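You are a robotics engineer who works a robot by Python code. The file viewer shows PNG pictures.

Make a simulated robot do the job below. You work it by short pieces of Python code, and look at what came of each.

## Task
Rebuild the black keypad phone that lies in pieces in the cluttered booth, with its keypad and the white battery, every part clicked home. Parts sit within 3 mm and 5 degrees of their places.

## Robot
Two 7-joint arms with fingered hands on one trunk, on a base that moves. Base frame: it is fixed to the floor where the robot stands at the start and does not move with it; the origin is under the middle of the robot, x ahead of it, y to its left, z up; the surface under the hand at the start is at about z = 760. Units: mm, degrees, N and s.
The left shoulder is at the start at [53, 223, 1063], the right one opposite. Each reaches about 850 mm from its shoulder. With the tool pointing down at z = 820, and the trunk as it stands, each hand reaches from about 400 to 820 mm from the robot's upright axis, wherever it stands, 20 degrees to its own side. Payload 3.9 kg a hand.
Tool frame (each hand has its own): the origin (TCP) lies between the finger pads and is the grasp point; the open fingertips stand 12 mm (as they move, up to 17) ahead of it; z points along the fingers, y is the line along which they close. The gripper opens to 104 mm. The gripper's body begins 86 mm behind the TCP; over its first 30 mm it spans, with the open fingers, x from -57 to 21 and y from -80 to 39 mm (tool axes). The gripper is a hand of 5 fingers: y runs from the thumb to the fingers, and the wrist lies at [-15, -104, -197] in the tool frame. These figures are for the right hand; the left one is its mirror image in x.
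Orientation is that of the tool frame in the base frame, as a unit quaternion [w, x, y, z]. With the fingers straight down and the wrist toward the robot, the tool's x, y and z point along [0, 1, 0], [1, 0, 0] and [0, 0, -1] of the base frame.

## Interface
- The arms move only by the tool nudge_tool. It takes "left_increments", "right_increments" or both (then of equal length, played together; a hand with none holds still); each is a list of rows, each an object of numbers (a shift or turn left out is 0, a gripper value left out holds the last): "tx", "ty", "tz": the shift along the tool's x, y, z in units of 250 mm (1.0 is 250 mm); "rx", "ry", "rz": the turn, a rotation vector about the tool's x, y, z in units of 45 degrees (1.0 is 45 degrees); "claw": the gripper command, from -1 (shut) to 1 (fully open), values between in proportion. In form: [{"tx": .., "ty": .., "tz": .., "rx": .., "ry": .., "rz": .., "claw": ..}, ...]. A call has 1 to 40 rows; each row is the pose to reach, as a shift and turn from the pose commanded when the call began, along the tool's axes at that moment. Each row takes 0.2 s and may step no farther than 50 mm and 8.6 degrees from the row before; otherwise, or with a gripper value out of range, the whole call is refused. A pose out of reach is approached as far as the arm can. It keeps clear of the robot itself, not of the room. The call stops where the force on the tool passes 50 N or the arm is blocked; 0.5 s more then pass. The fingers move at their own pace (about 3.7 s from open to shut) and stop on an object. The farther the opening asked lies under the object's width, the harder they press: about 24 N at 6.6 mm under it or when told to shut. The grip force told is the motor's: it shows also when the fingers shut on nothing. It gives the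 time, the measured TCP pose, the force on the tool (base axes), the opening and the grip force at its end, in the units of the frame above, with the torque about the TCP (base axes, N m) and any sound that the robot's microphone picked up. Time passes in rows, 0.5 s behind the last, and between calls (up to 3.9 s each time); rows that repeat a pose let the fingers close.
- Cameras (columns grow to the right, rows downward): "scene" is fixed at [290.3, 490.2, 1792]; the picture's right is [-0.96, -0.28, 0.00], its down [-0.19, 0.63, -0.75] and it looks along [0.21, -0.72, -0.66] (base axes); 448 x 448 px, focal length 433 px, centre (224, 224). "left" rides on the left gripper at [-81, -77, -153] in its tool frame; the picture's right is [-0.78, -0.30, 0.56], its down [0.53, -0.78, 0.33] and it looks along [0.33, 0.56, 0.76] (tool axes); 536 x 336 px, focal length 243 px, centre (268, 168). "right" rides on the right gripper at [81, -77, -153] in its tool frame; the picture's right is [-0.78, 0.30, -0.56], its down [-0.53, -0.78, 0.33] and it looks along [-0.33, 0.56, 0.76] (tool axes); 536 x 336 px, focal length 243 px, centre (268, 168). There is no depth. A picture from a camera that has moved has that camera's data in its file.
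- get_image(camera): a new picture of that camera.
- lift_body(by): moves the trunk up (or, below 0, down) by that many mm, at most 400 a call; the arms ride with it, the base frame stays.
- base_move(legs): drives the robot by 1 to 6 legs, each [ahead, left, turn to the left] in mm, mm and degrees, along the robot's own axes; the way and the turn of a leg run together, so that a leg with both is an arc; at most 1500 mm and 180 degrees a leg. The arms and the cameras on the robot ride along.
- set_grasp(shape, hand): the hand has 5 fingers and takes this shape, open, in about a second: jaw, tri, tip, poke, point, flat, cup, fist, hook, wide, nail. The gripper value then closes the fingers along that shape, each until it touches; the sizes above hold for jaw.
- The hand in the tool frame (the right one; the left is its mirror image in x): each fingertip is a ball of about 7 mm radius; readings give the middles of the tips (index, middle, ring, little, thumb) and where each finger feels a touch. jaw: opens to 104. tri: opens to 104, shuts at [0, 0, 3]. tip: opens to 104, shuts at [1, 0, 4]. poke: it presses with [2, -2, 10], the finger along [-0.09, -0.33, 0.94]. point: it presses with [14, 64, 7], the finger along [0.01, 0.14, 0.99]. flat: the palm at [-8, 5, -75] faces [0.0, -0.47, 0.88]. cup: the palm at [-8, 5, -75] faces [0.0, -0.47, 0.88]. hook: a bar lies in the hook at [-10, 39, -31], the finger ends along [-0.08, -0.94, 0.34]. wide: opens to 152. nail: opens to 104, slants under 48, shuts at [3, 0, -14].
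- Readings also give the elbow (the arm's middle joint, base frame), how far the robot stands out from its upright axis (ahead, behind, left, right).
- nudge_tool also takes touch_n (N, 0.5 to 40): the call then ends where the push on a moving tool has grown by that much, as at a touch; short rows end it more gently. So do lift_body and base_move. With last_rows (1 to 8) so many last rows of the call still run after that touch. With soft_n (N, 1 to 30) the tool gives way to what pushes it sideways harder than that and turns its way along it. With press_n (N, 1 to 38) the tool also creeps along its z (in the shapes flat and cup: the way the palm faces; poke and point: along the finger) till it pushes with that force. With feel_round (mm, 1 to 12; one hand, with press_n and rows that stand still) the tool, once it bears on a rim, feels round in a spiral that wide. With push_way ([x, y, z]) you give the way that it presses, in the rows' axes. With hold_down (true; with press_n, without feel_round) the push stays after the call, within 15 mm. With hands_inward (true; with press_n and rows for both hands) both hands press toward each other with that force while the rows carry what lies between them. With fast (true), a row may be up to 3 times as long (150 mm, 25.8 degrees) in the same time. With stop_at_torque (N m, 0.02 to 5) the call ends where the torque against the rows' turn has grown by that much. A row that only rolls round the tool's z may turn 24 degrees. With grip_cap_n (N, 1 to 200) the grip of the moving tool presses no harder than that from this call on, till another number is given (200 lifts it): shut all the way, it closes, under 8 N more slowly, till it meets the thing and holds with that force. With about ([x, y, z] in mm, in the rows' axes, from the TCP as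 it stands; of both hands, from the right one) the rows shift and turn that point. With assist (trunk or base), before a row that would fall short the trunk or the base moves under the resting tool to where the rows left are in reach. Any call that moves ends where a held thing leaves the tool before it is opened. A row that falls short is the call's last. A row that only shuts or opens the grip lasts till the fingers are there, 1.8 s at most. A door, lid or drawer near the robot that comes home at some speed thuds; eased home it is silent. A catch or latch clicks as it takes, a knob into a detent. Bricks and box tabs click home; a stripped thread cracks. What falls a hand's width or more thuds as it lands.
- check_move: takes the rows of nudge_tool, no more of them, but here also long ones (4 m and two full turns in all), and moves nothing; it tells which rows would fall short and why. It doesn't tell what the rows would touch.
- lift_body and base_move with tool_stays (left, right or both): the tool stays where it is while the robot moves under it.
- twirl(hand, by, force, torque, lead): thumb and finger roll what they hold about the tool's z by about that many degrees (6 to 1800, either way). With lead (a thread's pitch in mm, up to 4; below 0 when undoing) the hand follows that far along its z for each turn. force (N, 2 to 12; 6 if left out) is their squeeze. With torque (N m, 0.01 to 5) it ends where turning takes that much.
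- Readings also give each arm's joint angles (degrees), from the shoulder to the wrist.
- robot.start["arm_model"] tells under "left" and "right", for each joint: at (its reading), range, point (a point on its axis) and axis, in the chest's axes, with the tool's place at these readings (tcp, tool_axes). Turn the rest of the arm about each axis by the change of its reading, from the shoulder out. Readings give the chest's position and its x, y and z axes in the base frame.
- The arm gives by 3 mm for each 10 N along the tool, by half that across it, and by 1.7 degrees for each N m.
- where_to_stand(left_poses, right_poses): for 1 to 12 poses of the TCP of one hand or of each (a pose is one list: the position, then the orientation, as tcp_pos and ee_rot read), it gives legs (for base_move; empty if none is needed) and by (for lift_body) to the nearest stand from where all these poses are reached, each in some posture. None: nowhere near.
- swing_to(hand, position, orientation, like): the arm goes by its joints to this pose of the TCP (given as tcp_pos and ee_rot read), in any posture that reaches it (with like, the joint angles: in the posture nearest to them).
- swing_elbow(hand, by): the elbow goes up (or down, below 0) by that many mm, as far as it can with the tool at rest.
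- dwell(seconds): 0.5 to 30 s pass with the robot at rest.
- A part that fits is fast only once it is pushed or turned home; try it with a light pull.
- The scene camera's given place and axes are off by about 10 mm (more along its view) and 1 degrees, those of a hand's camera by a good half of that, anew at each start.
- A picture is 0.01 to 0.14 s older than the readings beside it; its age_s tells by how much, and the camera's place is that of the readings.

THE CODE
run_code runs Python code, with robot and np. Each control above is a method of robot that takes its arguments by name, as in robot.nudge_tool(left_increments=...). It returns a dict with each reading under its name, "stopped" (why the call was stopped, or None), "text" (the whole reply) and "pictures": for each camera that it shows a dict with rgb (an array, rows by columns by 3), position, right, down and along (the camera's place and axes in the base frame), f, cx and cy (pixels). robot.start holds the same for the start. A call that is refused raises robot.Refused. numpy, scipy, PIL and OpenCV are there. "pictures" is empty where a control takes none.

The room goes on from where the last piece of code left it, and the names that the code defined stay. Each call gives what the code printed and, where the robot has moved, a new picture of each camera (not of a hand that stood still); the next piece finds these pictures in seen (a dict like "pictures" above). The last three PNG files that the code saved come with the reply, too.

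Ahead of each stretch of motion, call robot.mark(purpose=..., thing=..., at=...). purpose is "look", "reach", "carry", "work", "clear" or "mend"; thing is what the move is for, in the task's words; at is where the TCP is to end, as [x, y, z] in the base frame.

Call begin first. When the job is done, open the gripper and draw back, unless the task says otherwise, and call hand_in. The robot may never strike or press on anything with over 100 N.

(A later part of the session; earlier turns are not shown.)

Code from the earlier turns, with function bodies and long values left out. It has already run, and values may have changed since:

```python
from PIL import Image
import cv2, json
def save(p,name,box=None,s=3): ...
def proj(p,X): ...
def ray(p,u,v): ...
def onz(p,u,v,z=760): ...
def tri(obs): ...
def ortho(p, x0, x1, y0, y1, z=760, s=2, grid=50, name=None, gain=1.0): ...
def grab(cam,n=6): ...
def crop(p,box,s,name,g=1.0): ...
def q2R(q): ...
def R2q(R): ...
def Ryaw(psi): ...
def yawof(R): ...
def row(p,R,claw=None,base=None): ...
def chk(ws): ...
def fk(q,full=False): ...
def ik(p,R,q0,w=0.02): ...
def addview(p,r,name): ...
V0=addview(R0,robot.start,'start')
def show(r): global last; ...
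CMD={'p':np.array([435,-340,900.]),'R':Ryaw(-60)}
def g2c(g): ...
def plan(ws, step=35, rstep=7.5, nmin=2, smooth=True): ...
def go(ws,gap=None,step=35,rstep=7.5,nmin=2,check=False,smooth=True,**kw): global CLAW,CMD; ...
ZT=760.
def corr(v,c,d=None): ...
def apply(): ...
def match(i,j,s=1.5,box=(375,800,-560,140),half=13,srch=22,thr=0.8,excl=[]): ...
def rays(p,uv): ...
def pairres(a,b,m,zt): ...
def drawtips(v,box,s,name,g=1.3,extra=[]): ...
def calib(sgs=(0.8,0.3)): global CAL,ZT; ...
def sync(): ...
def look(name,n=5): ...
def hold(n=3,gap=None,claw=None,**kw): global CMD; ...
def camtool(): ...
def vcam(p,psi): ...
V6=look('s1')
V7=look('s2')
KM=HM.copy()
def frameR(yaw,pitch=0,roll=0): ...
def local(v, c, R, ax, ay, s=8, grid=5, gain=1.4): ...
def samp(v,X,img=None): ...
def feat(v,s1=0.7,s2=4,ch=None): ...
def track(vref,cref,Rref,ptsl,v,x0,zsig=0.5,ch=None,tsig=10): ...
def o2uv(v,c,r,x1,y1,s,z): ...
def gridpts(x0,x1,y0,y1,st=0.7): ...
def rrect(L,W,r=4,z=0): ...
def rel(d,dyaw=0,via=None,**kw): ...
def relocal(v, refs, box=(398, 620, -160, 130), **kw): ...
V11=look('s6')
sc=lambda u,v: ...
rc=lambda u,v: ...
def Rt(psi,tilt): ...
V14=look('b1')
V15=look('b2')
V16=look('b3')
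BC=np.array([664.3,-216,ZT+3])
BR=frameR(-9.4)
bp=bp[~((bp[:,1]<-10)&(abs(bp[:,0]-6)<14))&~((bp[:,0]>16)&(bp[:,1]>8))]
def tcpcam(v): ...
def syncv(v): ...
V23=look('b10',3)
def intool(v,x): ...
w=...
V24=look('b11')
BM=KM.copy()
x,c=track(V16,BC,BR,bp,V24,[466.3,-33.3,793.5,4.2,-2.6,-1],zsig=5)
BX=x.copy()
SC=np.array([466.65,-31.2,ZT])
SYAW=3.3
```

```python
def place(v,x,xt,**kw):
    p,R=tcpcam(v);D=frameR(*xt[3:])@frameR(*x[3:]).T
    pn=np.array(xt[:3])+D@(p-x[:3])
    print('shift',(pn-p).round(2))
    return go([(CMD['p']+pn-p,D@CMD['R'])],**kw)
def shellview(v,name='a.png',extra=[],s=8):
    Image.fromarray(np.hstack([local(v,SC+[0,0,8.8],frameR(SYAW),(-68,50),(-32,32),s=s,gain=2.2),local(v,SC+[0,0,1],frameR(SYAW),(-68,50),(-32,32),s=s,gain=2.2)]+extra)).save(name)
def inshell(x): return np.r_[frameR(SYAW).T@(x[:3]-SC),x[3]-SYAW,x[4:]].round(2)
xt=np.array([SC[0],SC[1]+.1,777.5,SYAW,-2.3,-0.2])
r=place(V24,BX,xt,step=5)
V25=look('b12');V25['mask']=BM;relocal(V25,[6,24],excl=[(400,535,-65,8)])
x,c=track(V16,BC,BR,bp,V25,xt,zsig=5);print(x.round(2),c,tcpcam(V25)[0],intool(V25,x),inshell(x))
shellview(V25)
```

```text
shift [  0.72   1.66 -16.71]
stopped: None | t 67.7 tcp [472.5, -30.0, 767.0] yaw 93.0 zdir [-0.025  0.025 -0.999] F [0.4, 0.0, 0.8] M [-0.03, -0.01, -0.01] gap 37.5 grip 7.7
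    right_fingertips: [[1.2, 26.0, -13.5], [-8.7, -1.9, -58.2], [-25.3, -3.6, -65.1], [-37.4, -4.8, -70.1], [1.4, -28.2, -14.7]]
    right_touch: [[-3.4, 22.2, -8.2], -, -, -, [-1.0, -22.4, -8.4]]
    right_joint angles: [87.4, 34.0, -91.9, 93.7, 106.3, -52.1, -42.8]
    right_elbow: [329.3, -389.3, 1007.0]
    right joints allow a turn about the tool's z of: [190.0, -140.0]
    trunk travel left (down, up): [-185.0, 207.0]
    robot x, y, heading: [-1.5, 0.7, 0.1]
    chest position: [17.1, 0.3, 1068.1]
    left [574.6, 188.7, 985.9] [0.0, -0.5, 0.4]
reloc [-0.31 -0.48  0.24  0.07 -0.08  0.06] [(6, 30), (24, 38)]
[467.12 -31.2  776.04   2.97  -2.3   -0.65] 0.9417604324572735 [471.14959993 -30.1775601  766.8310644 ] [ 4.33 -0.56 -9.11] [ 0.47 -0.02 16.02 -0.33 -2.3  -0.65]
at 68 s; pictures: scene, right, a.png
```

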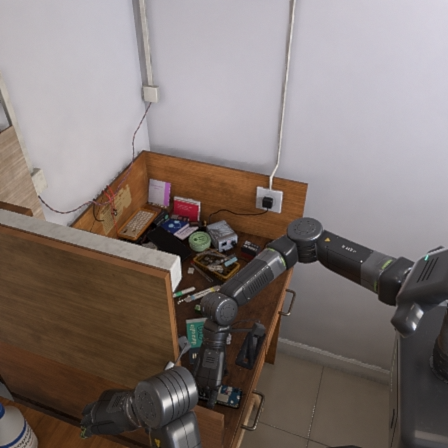

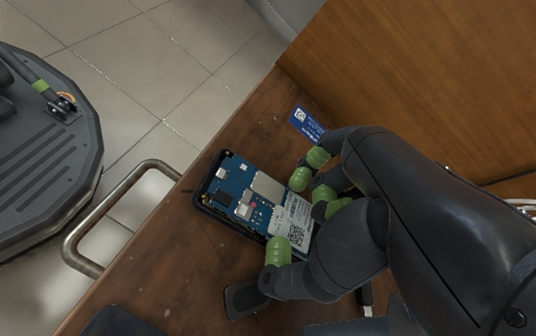

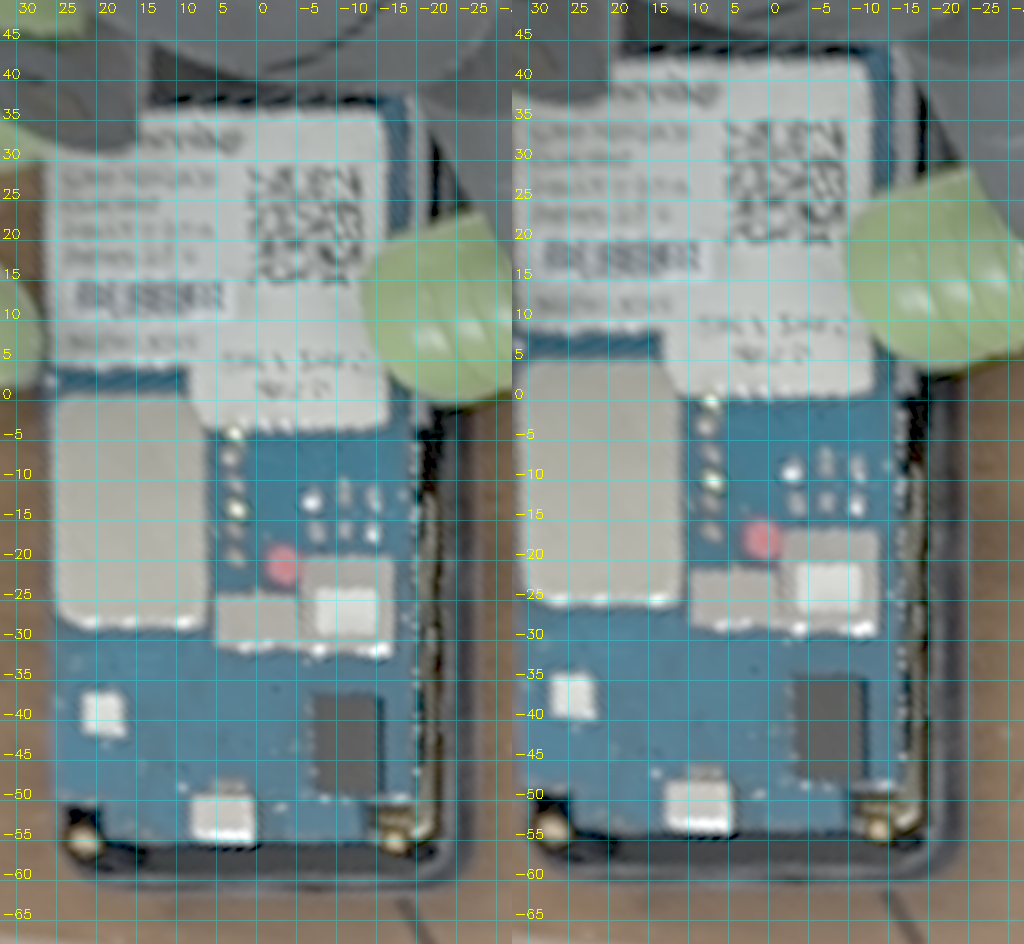

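```python
xt=np.array([SC[0]+.1,SC[1]+.05,772.0,SYAW,-2.3,-0.5])
r=place(V25,x,xt,step=1.5,touch_n=2)
V26=look('b13',3);V26['mask']=BM;relocal(V26,[6,24],excl=[(400,535,-65,8)])
x,c=track(V16,BC,BR,bp,V26,xt,zsig=5);print(x.round(2),c,tcpcam(V26)[0],intool(V26,x),inshell(x))
shellview(V26)
```

```text
shift [-0.37  0.1  -4.03]
stopped: None | t 68.7 tcp [471.0, -29.2, 763.6] yaw 93.5 zdir [-0.027  0.023 -0.999] F [0.0, 0.1, -0.4] M [0.02, -0.03, 0.01] gap 37.5 grip 7.7
    right_fingertips: [[1.2, 26.0, -13.5], [-8.7, -1.9, -58.2], [-25.3, -3.6, -65.1], [-37.4, -4.8, -70.1], [1.4, -28.2, -14.7]]
    right_touch: [[-2.7, 21.5, -7.9], -, -, -, [-1.4, -21.3, -8.7]]
    right_joint angles: [87.0, 33.7, -91.9, 93.4, 106.4, -52.2, -43.6]
    right_elbow: [330.6, -389.0, 1003.5]
    right joints allow a turn about the tool's z of: [190.0, -140.0]
    trunk travel left (down, up): [-185.0, 207.0]
    robot x, y, heading: [-1.5, 0.7, 0.1]
    chest position: [17.1, 0.3, 1068.1]
    left [574.6, 188.7, 985.9] [-0.5, 0.2, 0.4]
reloc [-0.22 -0.6   1.04  0.06 -0.08  0.05] [(6, 32), (24, 38)]
[466.53 -30.22 773.23   3.6   -2.28  -0.48] 0.9367309333429562 [470.48960218 -29.2187915  764.13873552] [ 4.27 -0.51 -8.99] [-0.07  0.99 13.22  0.3  -2.28 -0.48]
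at 69 s; pictures: scene, a.png
```

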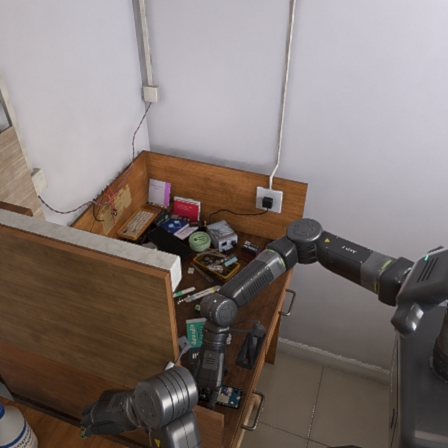

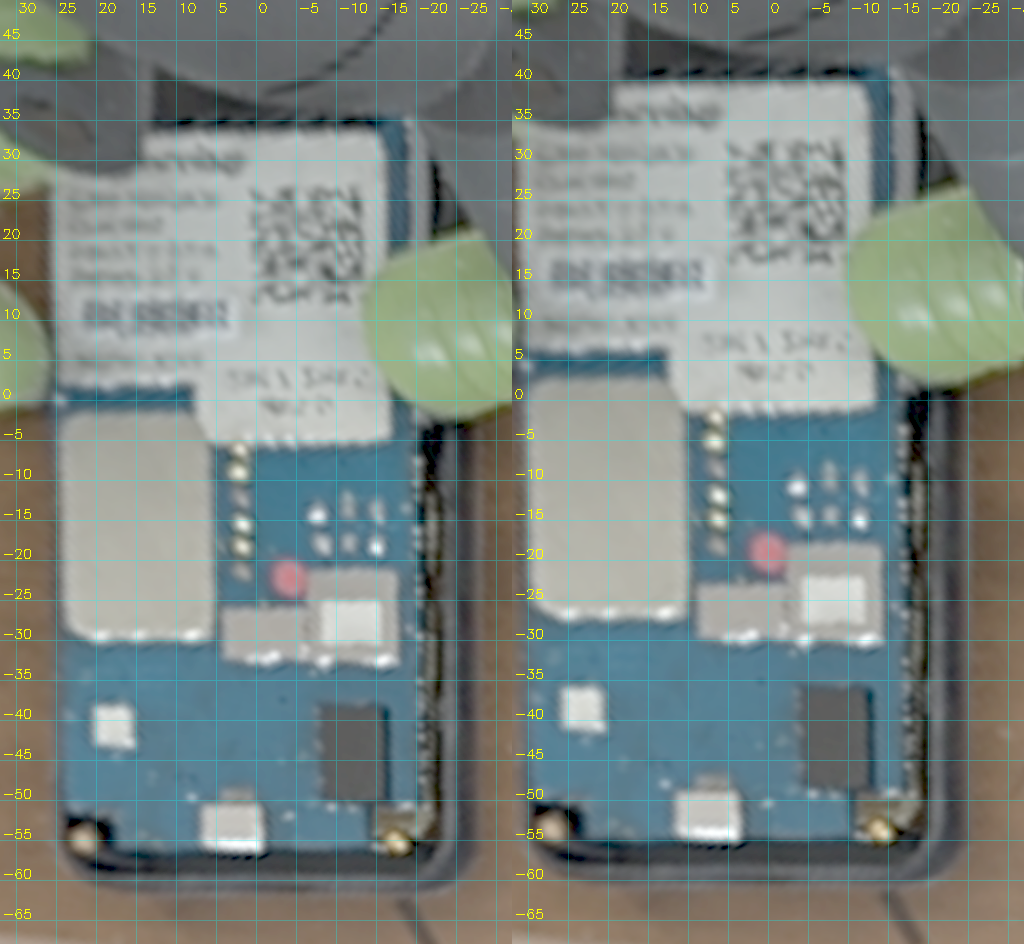

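```python
r=rel([0,-0.6,-1.8],dyaw=-0.2,nmin=2,touch_n=2)
V27=look('b14',3);V27['mask']=BM;relocal(V27,[6,24],excl=[(400,535,-65,8)])
x,c=track(V16,BC,BR,bp,V27,xt,zsig=5);print(x.round(2),c,tcpcam(V27)[0],intool(V27,x),inshell(x))
shellview(V27)
```

```text
stopped: None | t 69.4 tcp [472.8, -29.7, 762.9] yaw 93.5 zdir [-0.027  0.023 -0.999] F [0.1, 0.3, 1.8] M [-0.01, 0.0, -0.01] gap 37.5 grip 8.3
    right_fingertips: [[1.2, 26.0, -13.5], [-8.7, -1.9, -58.2], [-25.3, -3.6, -65.1], [-37.4, -4.8, -70.1], [1.4, -28.2, -14.7]]
    right_touch: [[-2.2, 22.4, -7.6], -, -, -, [-2.3, -21.9, -8.3]]
    right_joint angles: [86.8, 33.8, -91.9, 93.3, 106.4, -52.2, -43.8]
    right_elbow: [335.0, -388.8, 1002.8]
    right joints allow a turn about the tool's z of: [190.0, -140.0]
    trunk travel left (down, up): [-185.0, 207.0]
    robot x, y, heading: [-1.5, 0.7, 0.1]
    chest position: [17.0, 0.3, 1068.2]
    left [574.5, 188.8, 986.0] [0.2, -0.5, -0.2]
reloc [-0.17  0.1   0.43  0.05 -0.08 -0.05] [(6, 31), (24, 38)]
[466.8  -31.29 771.88   3.39  -2.6   -0.3 ] 0.9419465241756642 [470.70598961 -30.39773628 762.96833809] [ 4.19 -0.41 -8.82] [ 0.14 -0.1  11.87  0.09 -2.6  -0.3 ]
at 69 s; pictures: scene, a.png
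```

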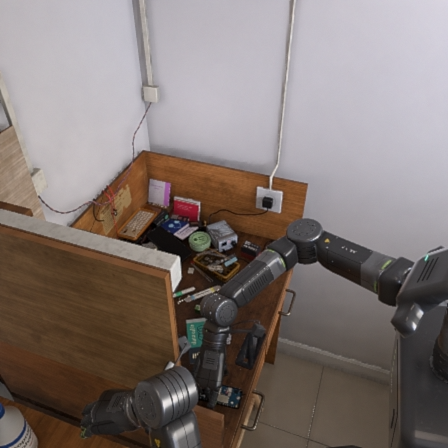

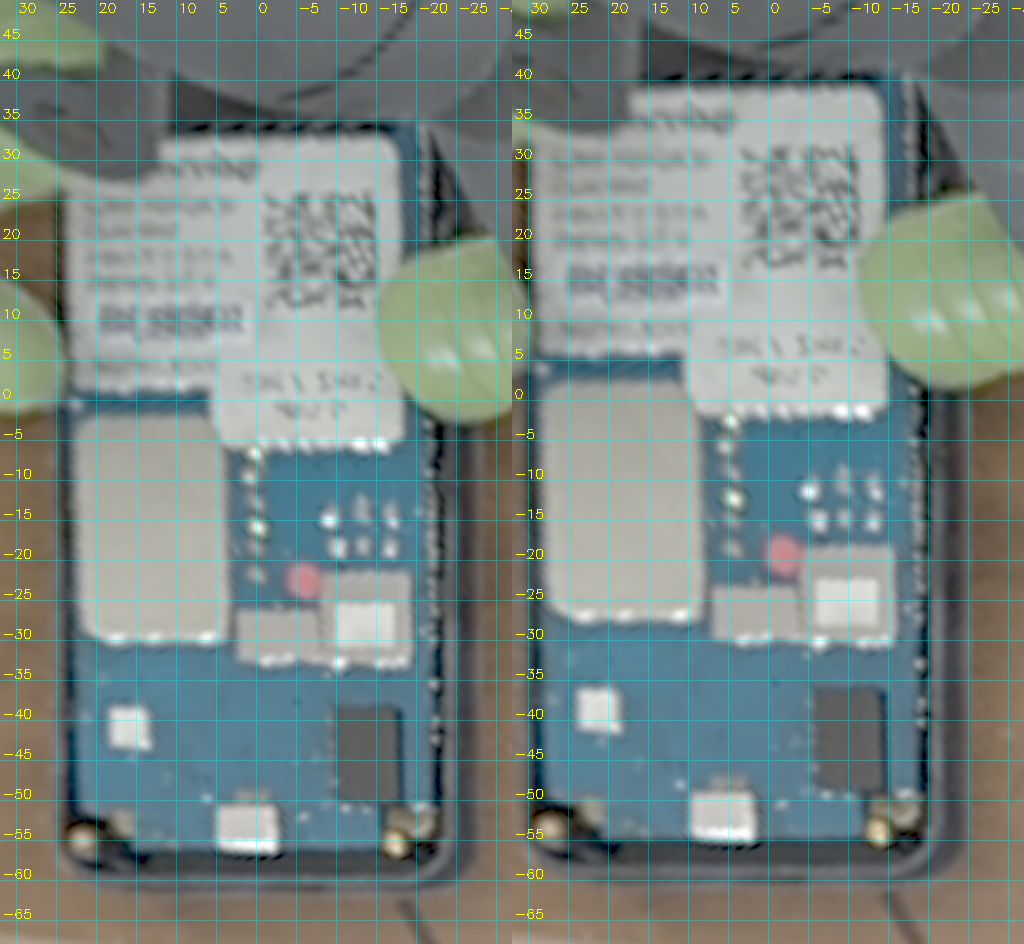

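```python
r=rel([0,0,0.8],gap=45,nmin=2)
V28=look('b15',3);V28['mask']=BM;relocal(V28,[6,24],excl=[(400,535,-65,8)])
x,c=track(V16,BC,BR,bp,V28,[SC[0],SC[1],766,SYAW,0,0],zsig=5);print(x.round(2),c,tcpcam(V28)[0],intool(V28,x),inshell(x))
shellview(V28)
```

```text
stopped: None | t 70.9 tcp [472.7, -30.2, 763.8] yaw 93.7 zdir [-0.027  0.023 -0.999] F [-0.1, 0.5, 2.2] M [-0.1, 0.01, 0.03] gap 46.3 grip 0.2
    right_fingertips: [[1.2, 30.3, -13.7], [-8.7, -1.9, -58.2], [-25.3, -3.6, -65.1], [-37.4, -4.8, -70.1], [0.2, -31.9, -14.5]]
    right_touch: [-, -, -, -, [-3.0, -27.5, -6.5]]
    right_joint angles: [87.0, 33.8, -91.9, 93.3, 106.4, -52.3, -43.7]
    right_elbow: [333.3, -388.7, 1002.9]
    right joints allow a turn about the tool's z of: [190.0, -140.0]
    trunk travel left (down, up): [-185.0, 207.0]
    robot x, y, heading: [-1.5, 0.7, 0.1]
    chest position: [16.8, 0.4, 1068.2]
    left [574.5, 188.8, 985.8] [-0.1, -1.0, -0.7]
reloc [ 0.51 -0.57 -0.23  0.13 -0.02  0.03] [(6, 30), (24, 37)]
[465.03 -34.31 768.31   4.43  -0.17  -0.97] 0.9279583964953804 [471.08388356 -30.32032622 763.17873045] [ 6.44 -3.46 -5.05] [-1.8  -3.01  8.29  1.13 -0.17 -0.97]
at 71 s; pictures: scene, right, a.png
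```

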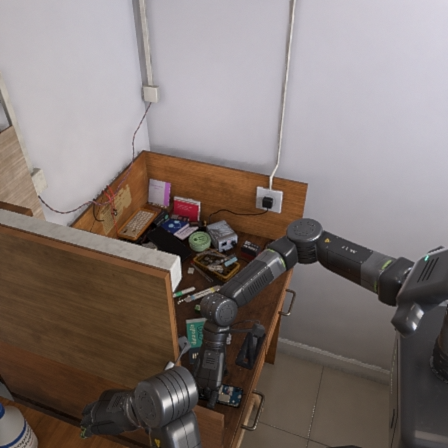

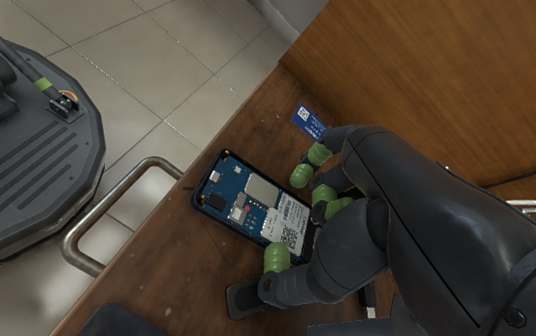

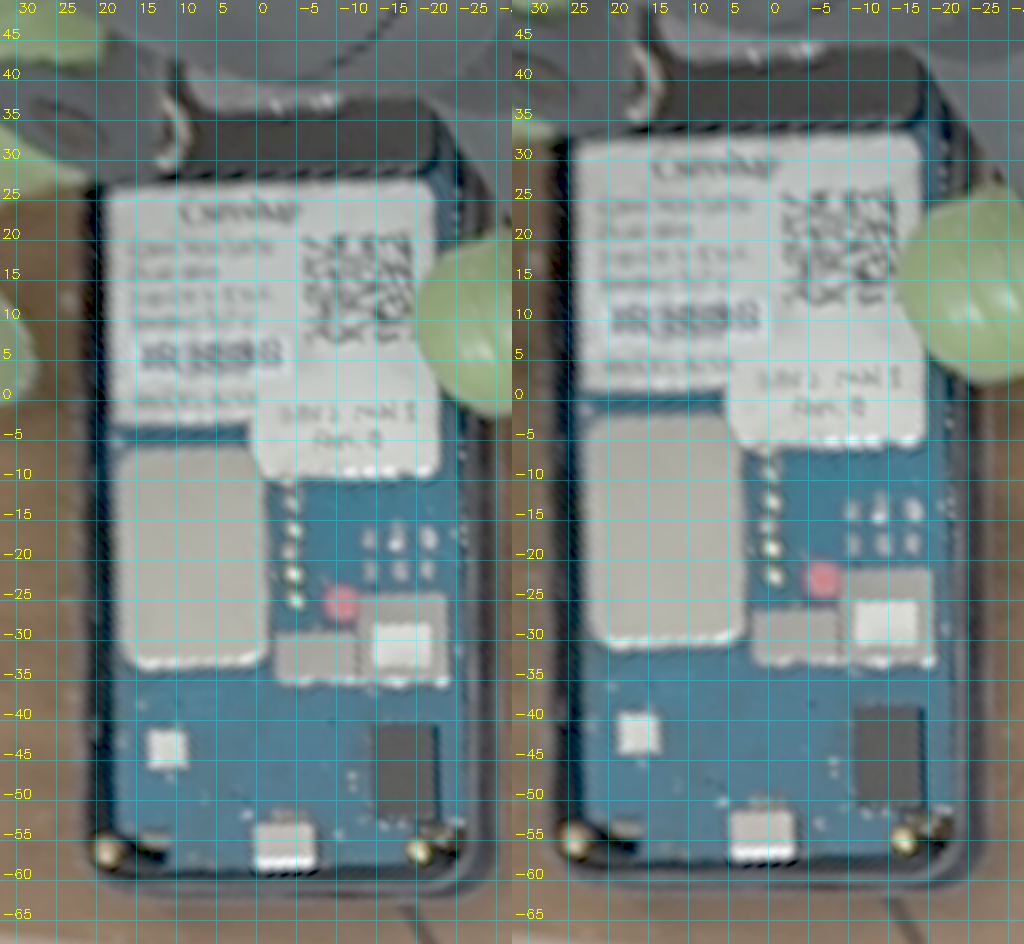

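```python
robot.mark(purpose='work',thing='phone board',at=[468,-33.5,759])
syncv(V28)
r=go([(CMD['p']+[0,0,6],CMD['R']),([468.5,-33,772],94)],step=5)
r=hold(1,gap=4)
V29=look('b16',4);V29['mask']=BM;relocal(V29,[6,24],excl=[(400,535,-65,8)])
bp2=bp[(bp[:,0]<-8)]
x,c=track(V16,BC,BR,bp2,V29,x,zsig=5);print(x.round(2),c,tcpcam(V29)[0],inshell(x))
r=rel([0,0,-8],nmin=8,press_n=12)
V30=look('b17',4);V30['mask']=BM;relocal(V30,[6,24],excl=[(400,535,-65,8)])
x,c=track(V16,BC,BR,bp2,V30,x,zsig=5);print(x.round(2),c,tcpcam(V30)[0],inshell(x))
shellview(V29,'a.png');shellview(V30,'b.png')
```

```text
stopped: None | t 72.5 tcp [468.0, -32.6, 770.9] yaw 93.6 zdir [ 0.  0. -1.] F [-0.3, 0.1, 1.1] M [0.01, 0.0, -0.02] gap 44.2 grip 0.0
    right_fingertips: [[1.2, 30.3, -13.7], [-9.3, -4.4, -48.1], [-25.2, -6.1, -58.3], [-37.2, -6.2, -63.1], [0.5, -31.2, -14.8]]
    right_joint angles: [88.6, 34.5, -92.4, 96.0, 103.9, -52.3, -40.6]
    right_elbow: [331.7, -391.5, 1012.7]
    right joints allow a turn about the tool's z of: [180.0, -140.0]
    trunk travel left (down, up): [-185.0, 207.0]
    robot x, y, heading: [-1.5, 0.7, 0.1]
    chest position: [17.1, 0.4, 1068.1]
    left [574.7, 188.8, 985.9] [-0.7, 0.4, 0.9]
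stopped: None | t 75.6 tcp [468.0, -32.8, 771.0] yaw 93.6 zdir [ 0.  0. -1.] F [-1.0, -0.1, -0.6] M [0.01, 0.02, -0.03] gap 5.6 grip 0.1
    right_mean force: [0.07, 0.05, 0.01]
    right_fingertips: [[3.9, 7.8, -15.6], [-9.3, -4.4, -48.1], [-24.7, -7.0, -56.2], [-35.8, -7.7, -61.4], [3.0, -10.3, -16.4]]
    right_joint angles: [88.6, 34.5, -92.4, 96.0, 104.0, -52.3, -40.7]
    right_elbow: [331.7, -391.5, 1012.7]
    right joints allow a turn about the tool's z of: [180.0, -140.0]
    trunk travel left (down, up): [-185.0, 207.0]
    robot x, y, heading: [-1.5, 0.7, 0.1]
    chest position: [17.0, 0.3, 1068.1]
    left [574.5, 188.7, 985.9] [-0.4, 0.0, 0.9]
reloc [ 0.38 -0.27 -0.19 -0.04 -0.07 -0.04] [(6, 32), (24, 39)]
[463.64 -33.54 767.89   4.85   0.52  -0.07] 0.8934432247259659 [467.469862   -32.65101498 772.29118873] [-3.13 -2.16  7.87  1.55  0.52 -0.07]
stopped: None | t 77.7 tcp [468.6, -31.2, 758.2] yaw 93.7 zdir [ 0.002  0.01  -1.   ] F [-0.4, -0.2, 12.8] M [0.09, 0.05, 0.03] gap 5.2 grip 0.0
    right_fingertips: [[4.3, 7.1, -15.8], [-9.4, -3.6, -47.0], [-24.7, -7.0, -56.2], [-35.8, -7.7, -61.4], [2.6, -7.8, -17.3]]
    right_touch: [[6.5, 10.6, -8.8], -, -, -, [2.7, -8.0, -9.6]]
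    right_joint angles: [86.6, 34.1, -92.3, 94.9, 103.3, -51.1, -42.1]
    right_elbow: [328.2, -389.8, 1003.4]
    right joints allow a turn about the tool's z of: [190.0, -140.0]
    trunk travel left (down, up): [-185.0, 207.0]
    robot x, y, heading: [-1.5, 0.7, 0.1]
    chest position: [15.8, -0.0, 1067.3]
    heard: snap
    left [574.0, 188.6, 986.2] [-0.4, -0.3, 0.0]
reloc [ 0.17  0.3  -0.19  0.01 -0.06 -0.04] [(6, 31), (24, 34)]
[463.68 -34.02 766.39   5.03  -0.03   0.21] 0.8809281573378037 [467.64786308 -30.5757615  758.36521271] [-3.13 -2.64  6.37  1.73 -0.03  0.21]
at 78 s; pictures: scene, right, a.png, b.png
```

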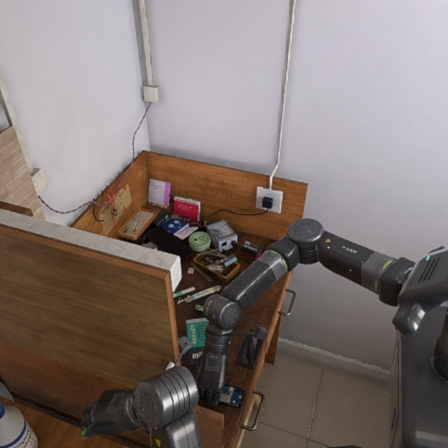

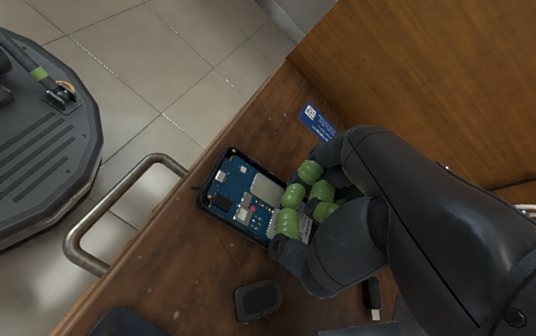

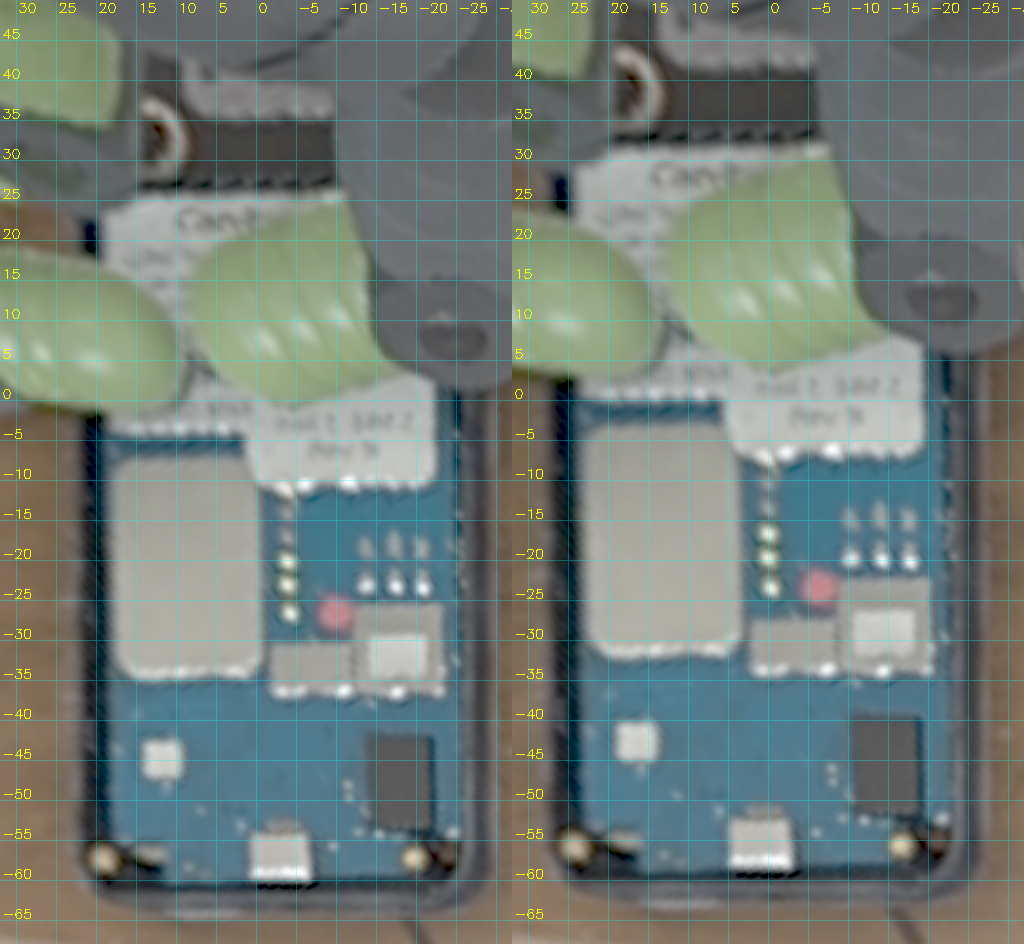

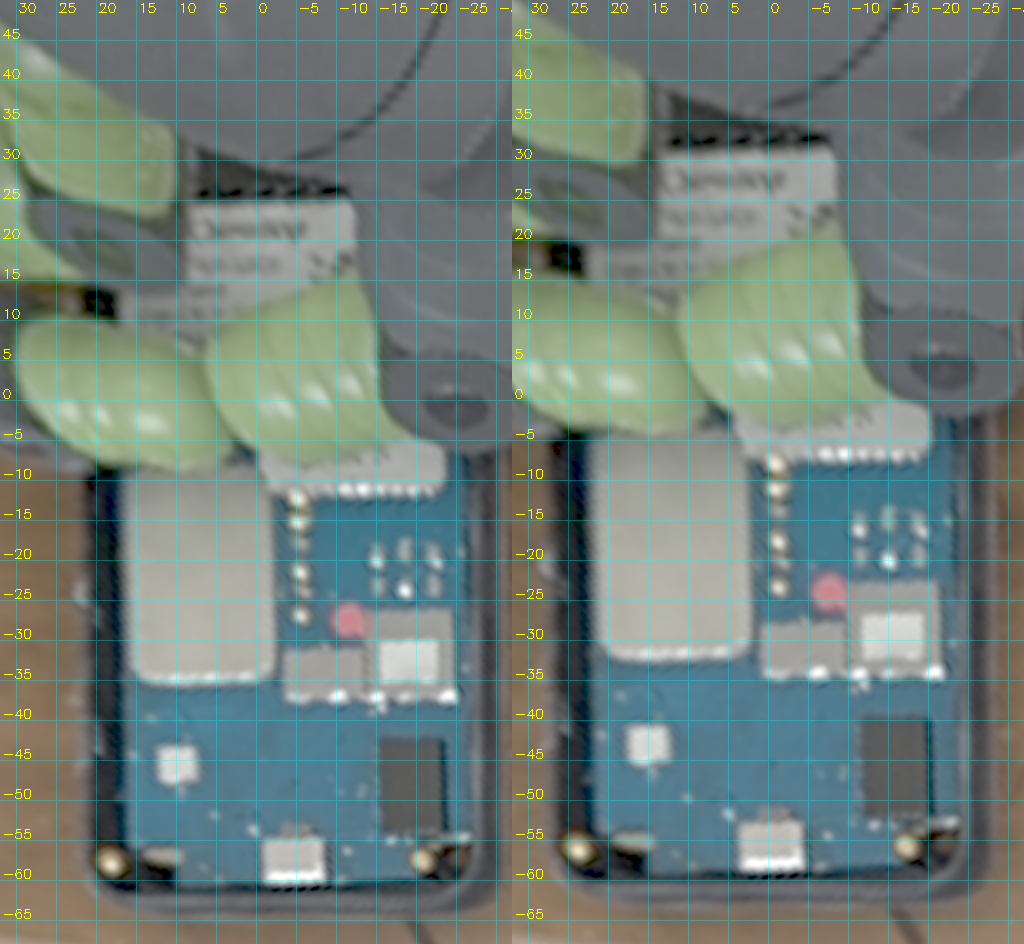

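```python
BX=x.copy()
FC=np.array([650,-143,ZT]);FR=frameR(-12)
Image.fromarray(np.hstack([local(v,FC+[0,0,h],FR,(-68,68),(-32,32),s=7,gain=2.3) for v,h in ((V16,0),(V16,6.5),(V14,6.5),(V0,6.5))])).save('a.png')
Image.fromarray(np.hstack([local(v,FC+[0,0,h],FR,(-68,68),(-40,32),s=7,gain=2.3) for v,h in ((V15,0),(V15,6.5),(V23,6.5))])).save('b.png')
crop(V14,(150,140,275,230),11,'c.png',2.2)
```

```text
at 78 s; pictures: a.png, b.png, c.png
```

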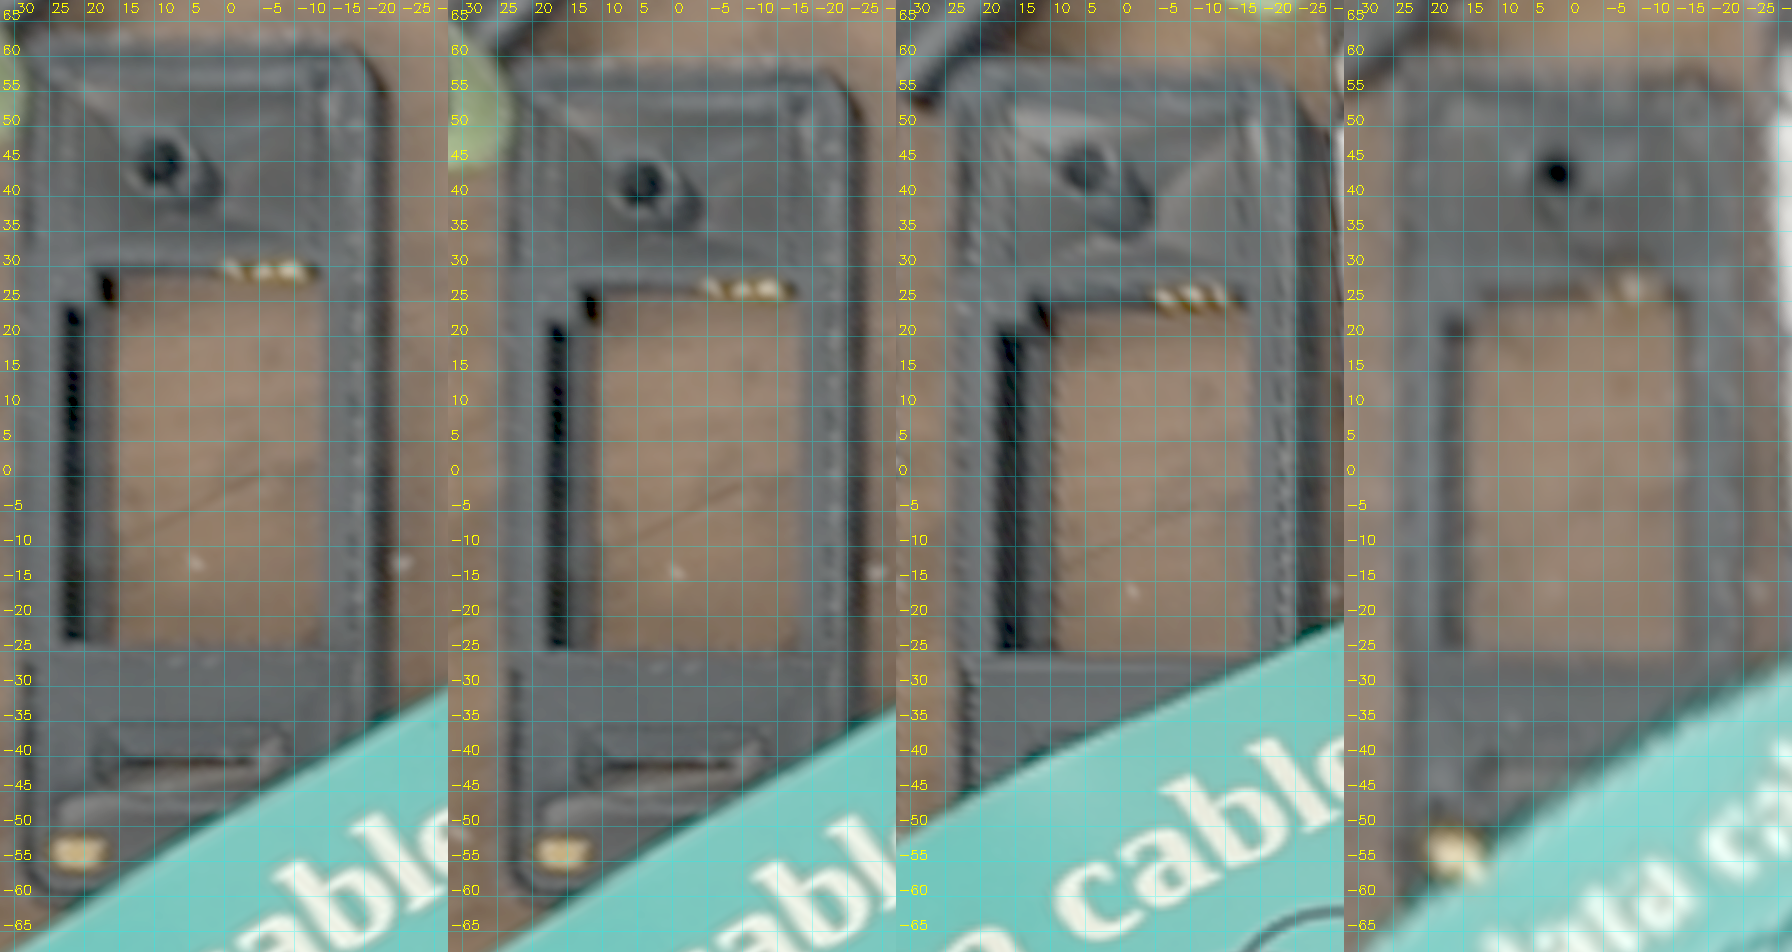

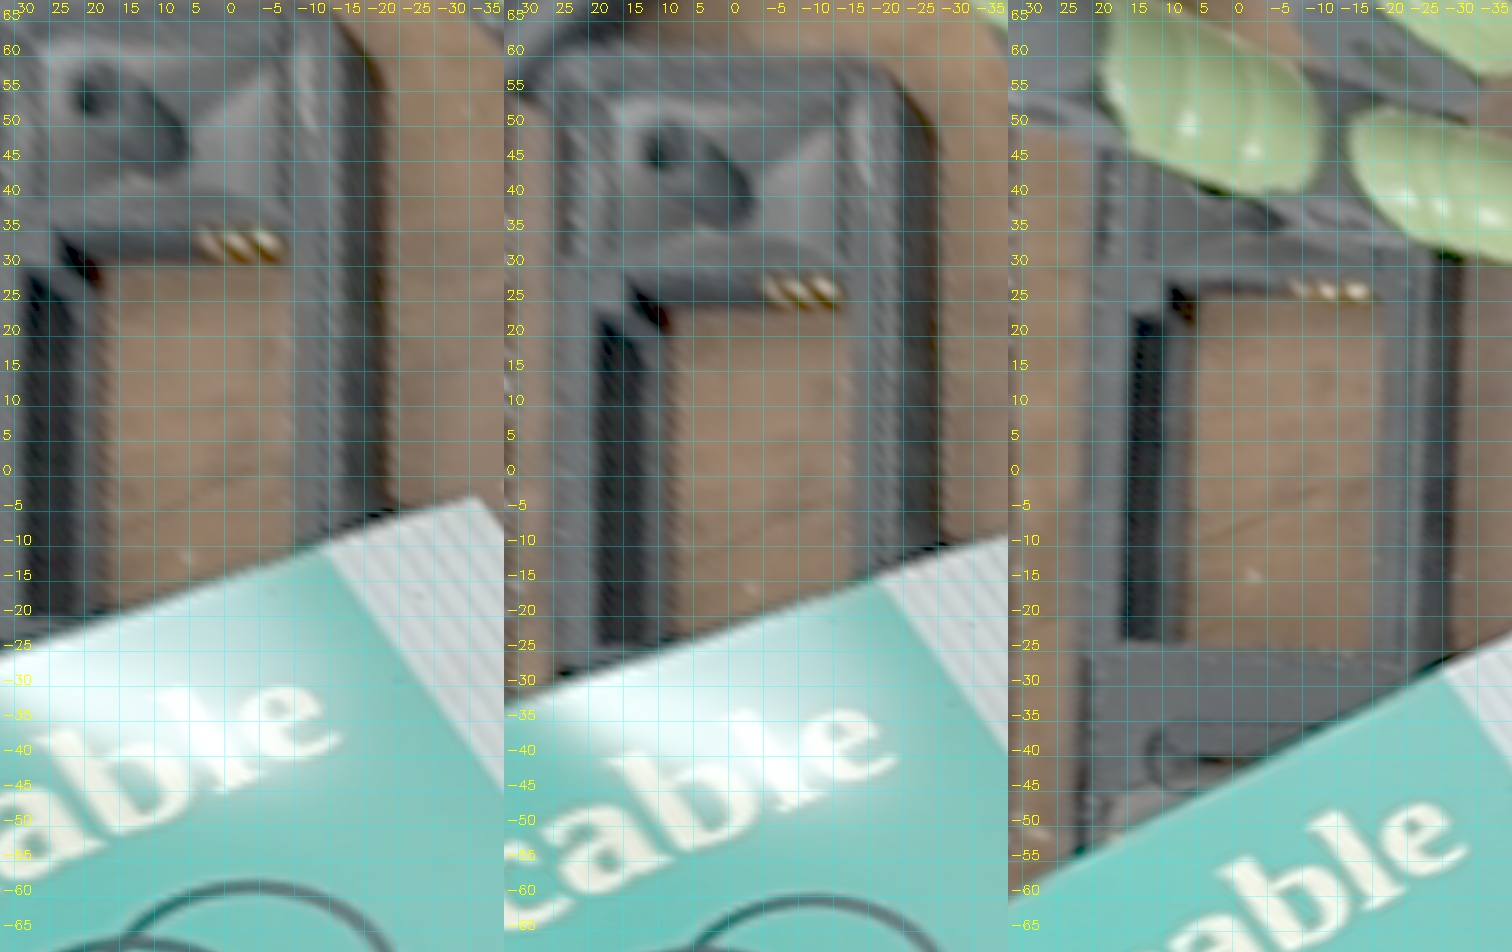

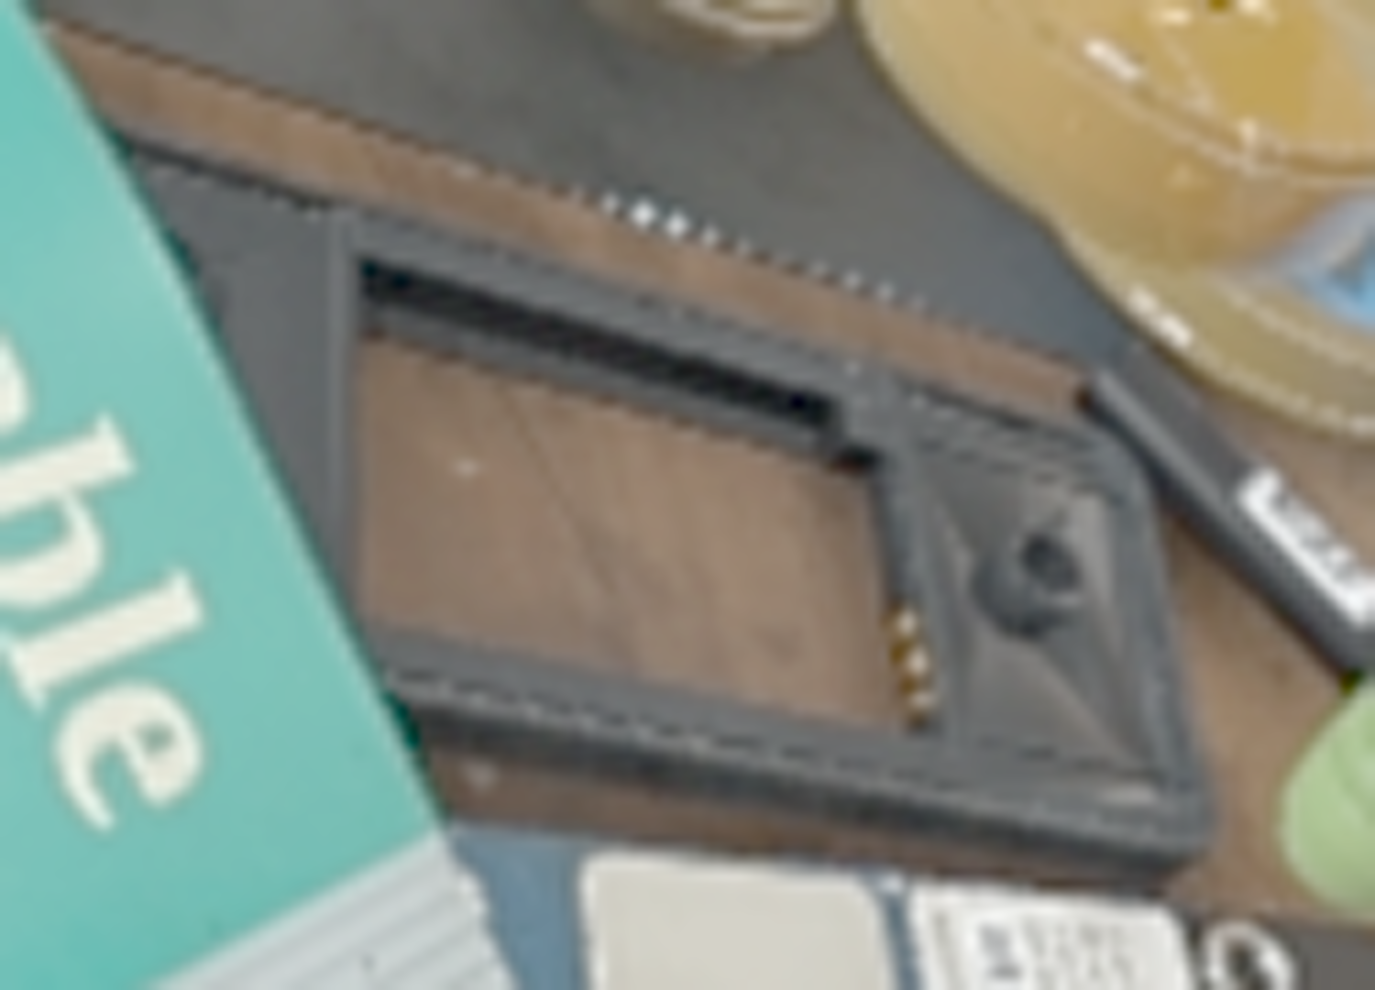

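```python
robot.mark(purpose='reach',thing='phone mid frame',at=[649,-146,773])
syncv(V30)
r=go([(CMD['p']+[0,0,22],94),([485,-45,825],92),([600,-120,842],80),([646,-145,830],75.3)],step=35)
r=robot.set_grasp(shape='tri',hand='right');show(r)
V31=look('f1');relocal(V31,[16,14,23],box=(450,800,-400,-20),excl=[(580,730,-260,-105)])
crop(V31,(0,0,536,336),3,'a.png',1.3)
FC=np.array([647.7,-145.4,ZT]);FR=frameR(-14.7)
Image.fromarray(np.hstack([local(v,FC+[0,0,h],FR,(-68,68),(-32,32),s=7,gain=2.3) for v,h in ((V31,0),(V31,7.5),(V23,7.5))])).save('b.png')
```

```text
stopped: None | t 79.9 tcp [645.4, -149.1, 824.0] yaw 75.1 zdir [ 0.001  0.004 -1.   ] F [-0.4, -1.0, 0.4] M [0.02, -0.03, 0.01] gap 5.4 grip 0.0
    right_fingertips: [[3.4, 9.3, -13.0], [-9.4, -3.6, -47.0], [-25.2, -7.5, -54.5], [-35.8, -7.7, -61.4], [2.0, -9.8, -15.1]]
    right_joint angles: [92.7, 29.1, -84.7, 54.6, 114.7, -65.9, -56.8]
    right_elbow: [348.2, -366.4, 1029.9]
    right joints allow a turn about the tool's z of: [180.0, -20.0]
    trunk travel left (down, up): [-185.0, 207.0]
    robot x, y, heading: [-1.5, 0.7, 0.1]
    chest position: [17.7, -0.0, 1065.7]
    left [574.0, 188.5, 986.8] [0.4, -0.1, -0.4]
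stopped: None | t 80.8 tcp [645.2, -148.9, 823.7] yaw 75.1 zdir [ 0.002  0.002 -1.   ] F [0.5, 0.2, -0.4] M [0.0, -0.01, 0.0] gap 98.2 grip 0.0
    right_fingertips: [[7.5, 55.4, 4.0], [-9.1, 55.3, 4.0], [-25.2, -7.5, -54.5], [-35.8, -7.7, -61.4], [0.9, -58.1, 2.2]]
    right_joint angles: [92.7, 29.2, -84.8, 54.9, 114.5, -65.7, -56.7]
    right_elbow: [346.6, -368.3, 1031.2]
    trunk travel left (down, up): [-185.0, 207.0]
    robot x, y, heading: [-1.5, 0.7, 0.1]
    chest position: [17.7, 0.1, 1065.7]
    left [574.2, 188.6, 986.3] [0.3, 0.5, 0.0]
reloc [ 0.41 -0.58  0.6   0.13  0.12  0.01] [(16, 25), (14, 8), (23, 15)]
at 81 s; pictures: scene, right, a.png, b.png
```

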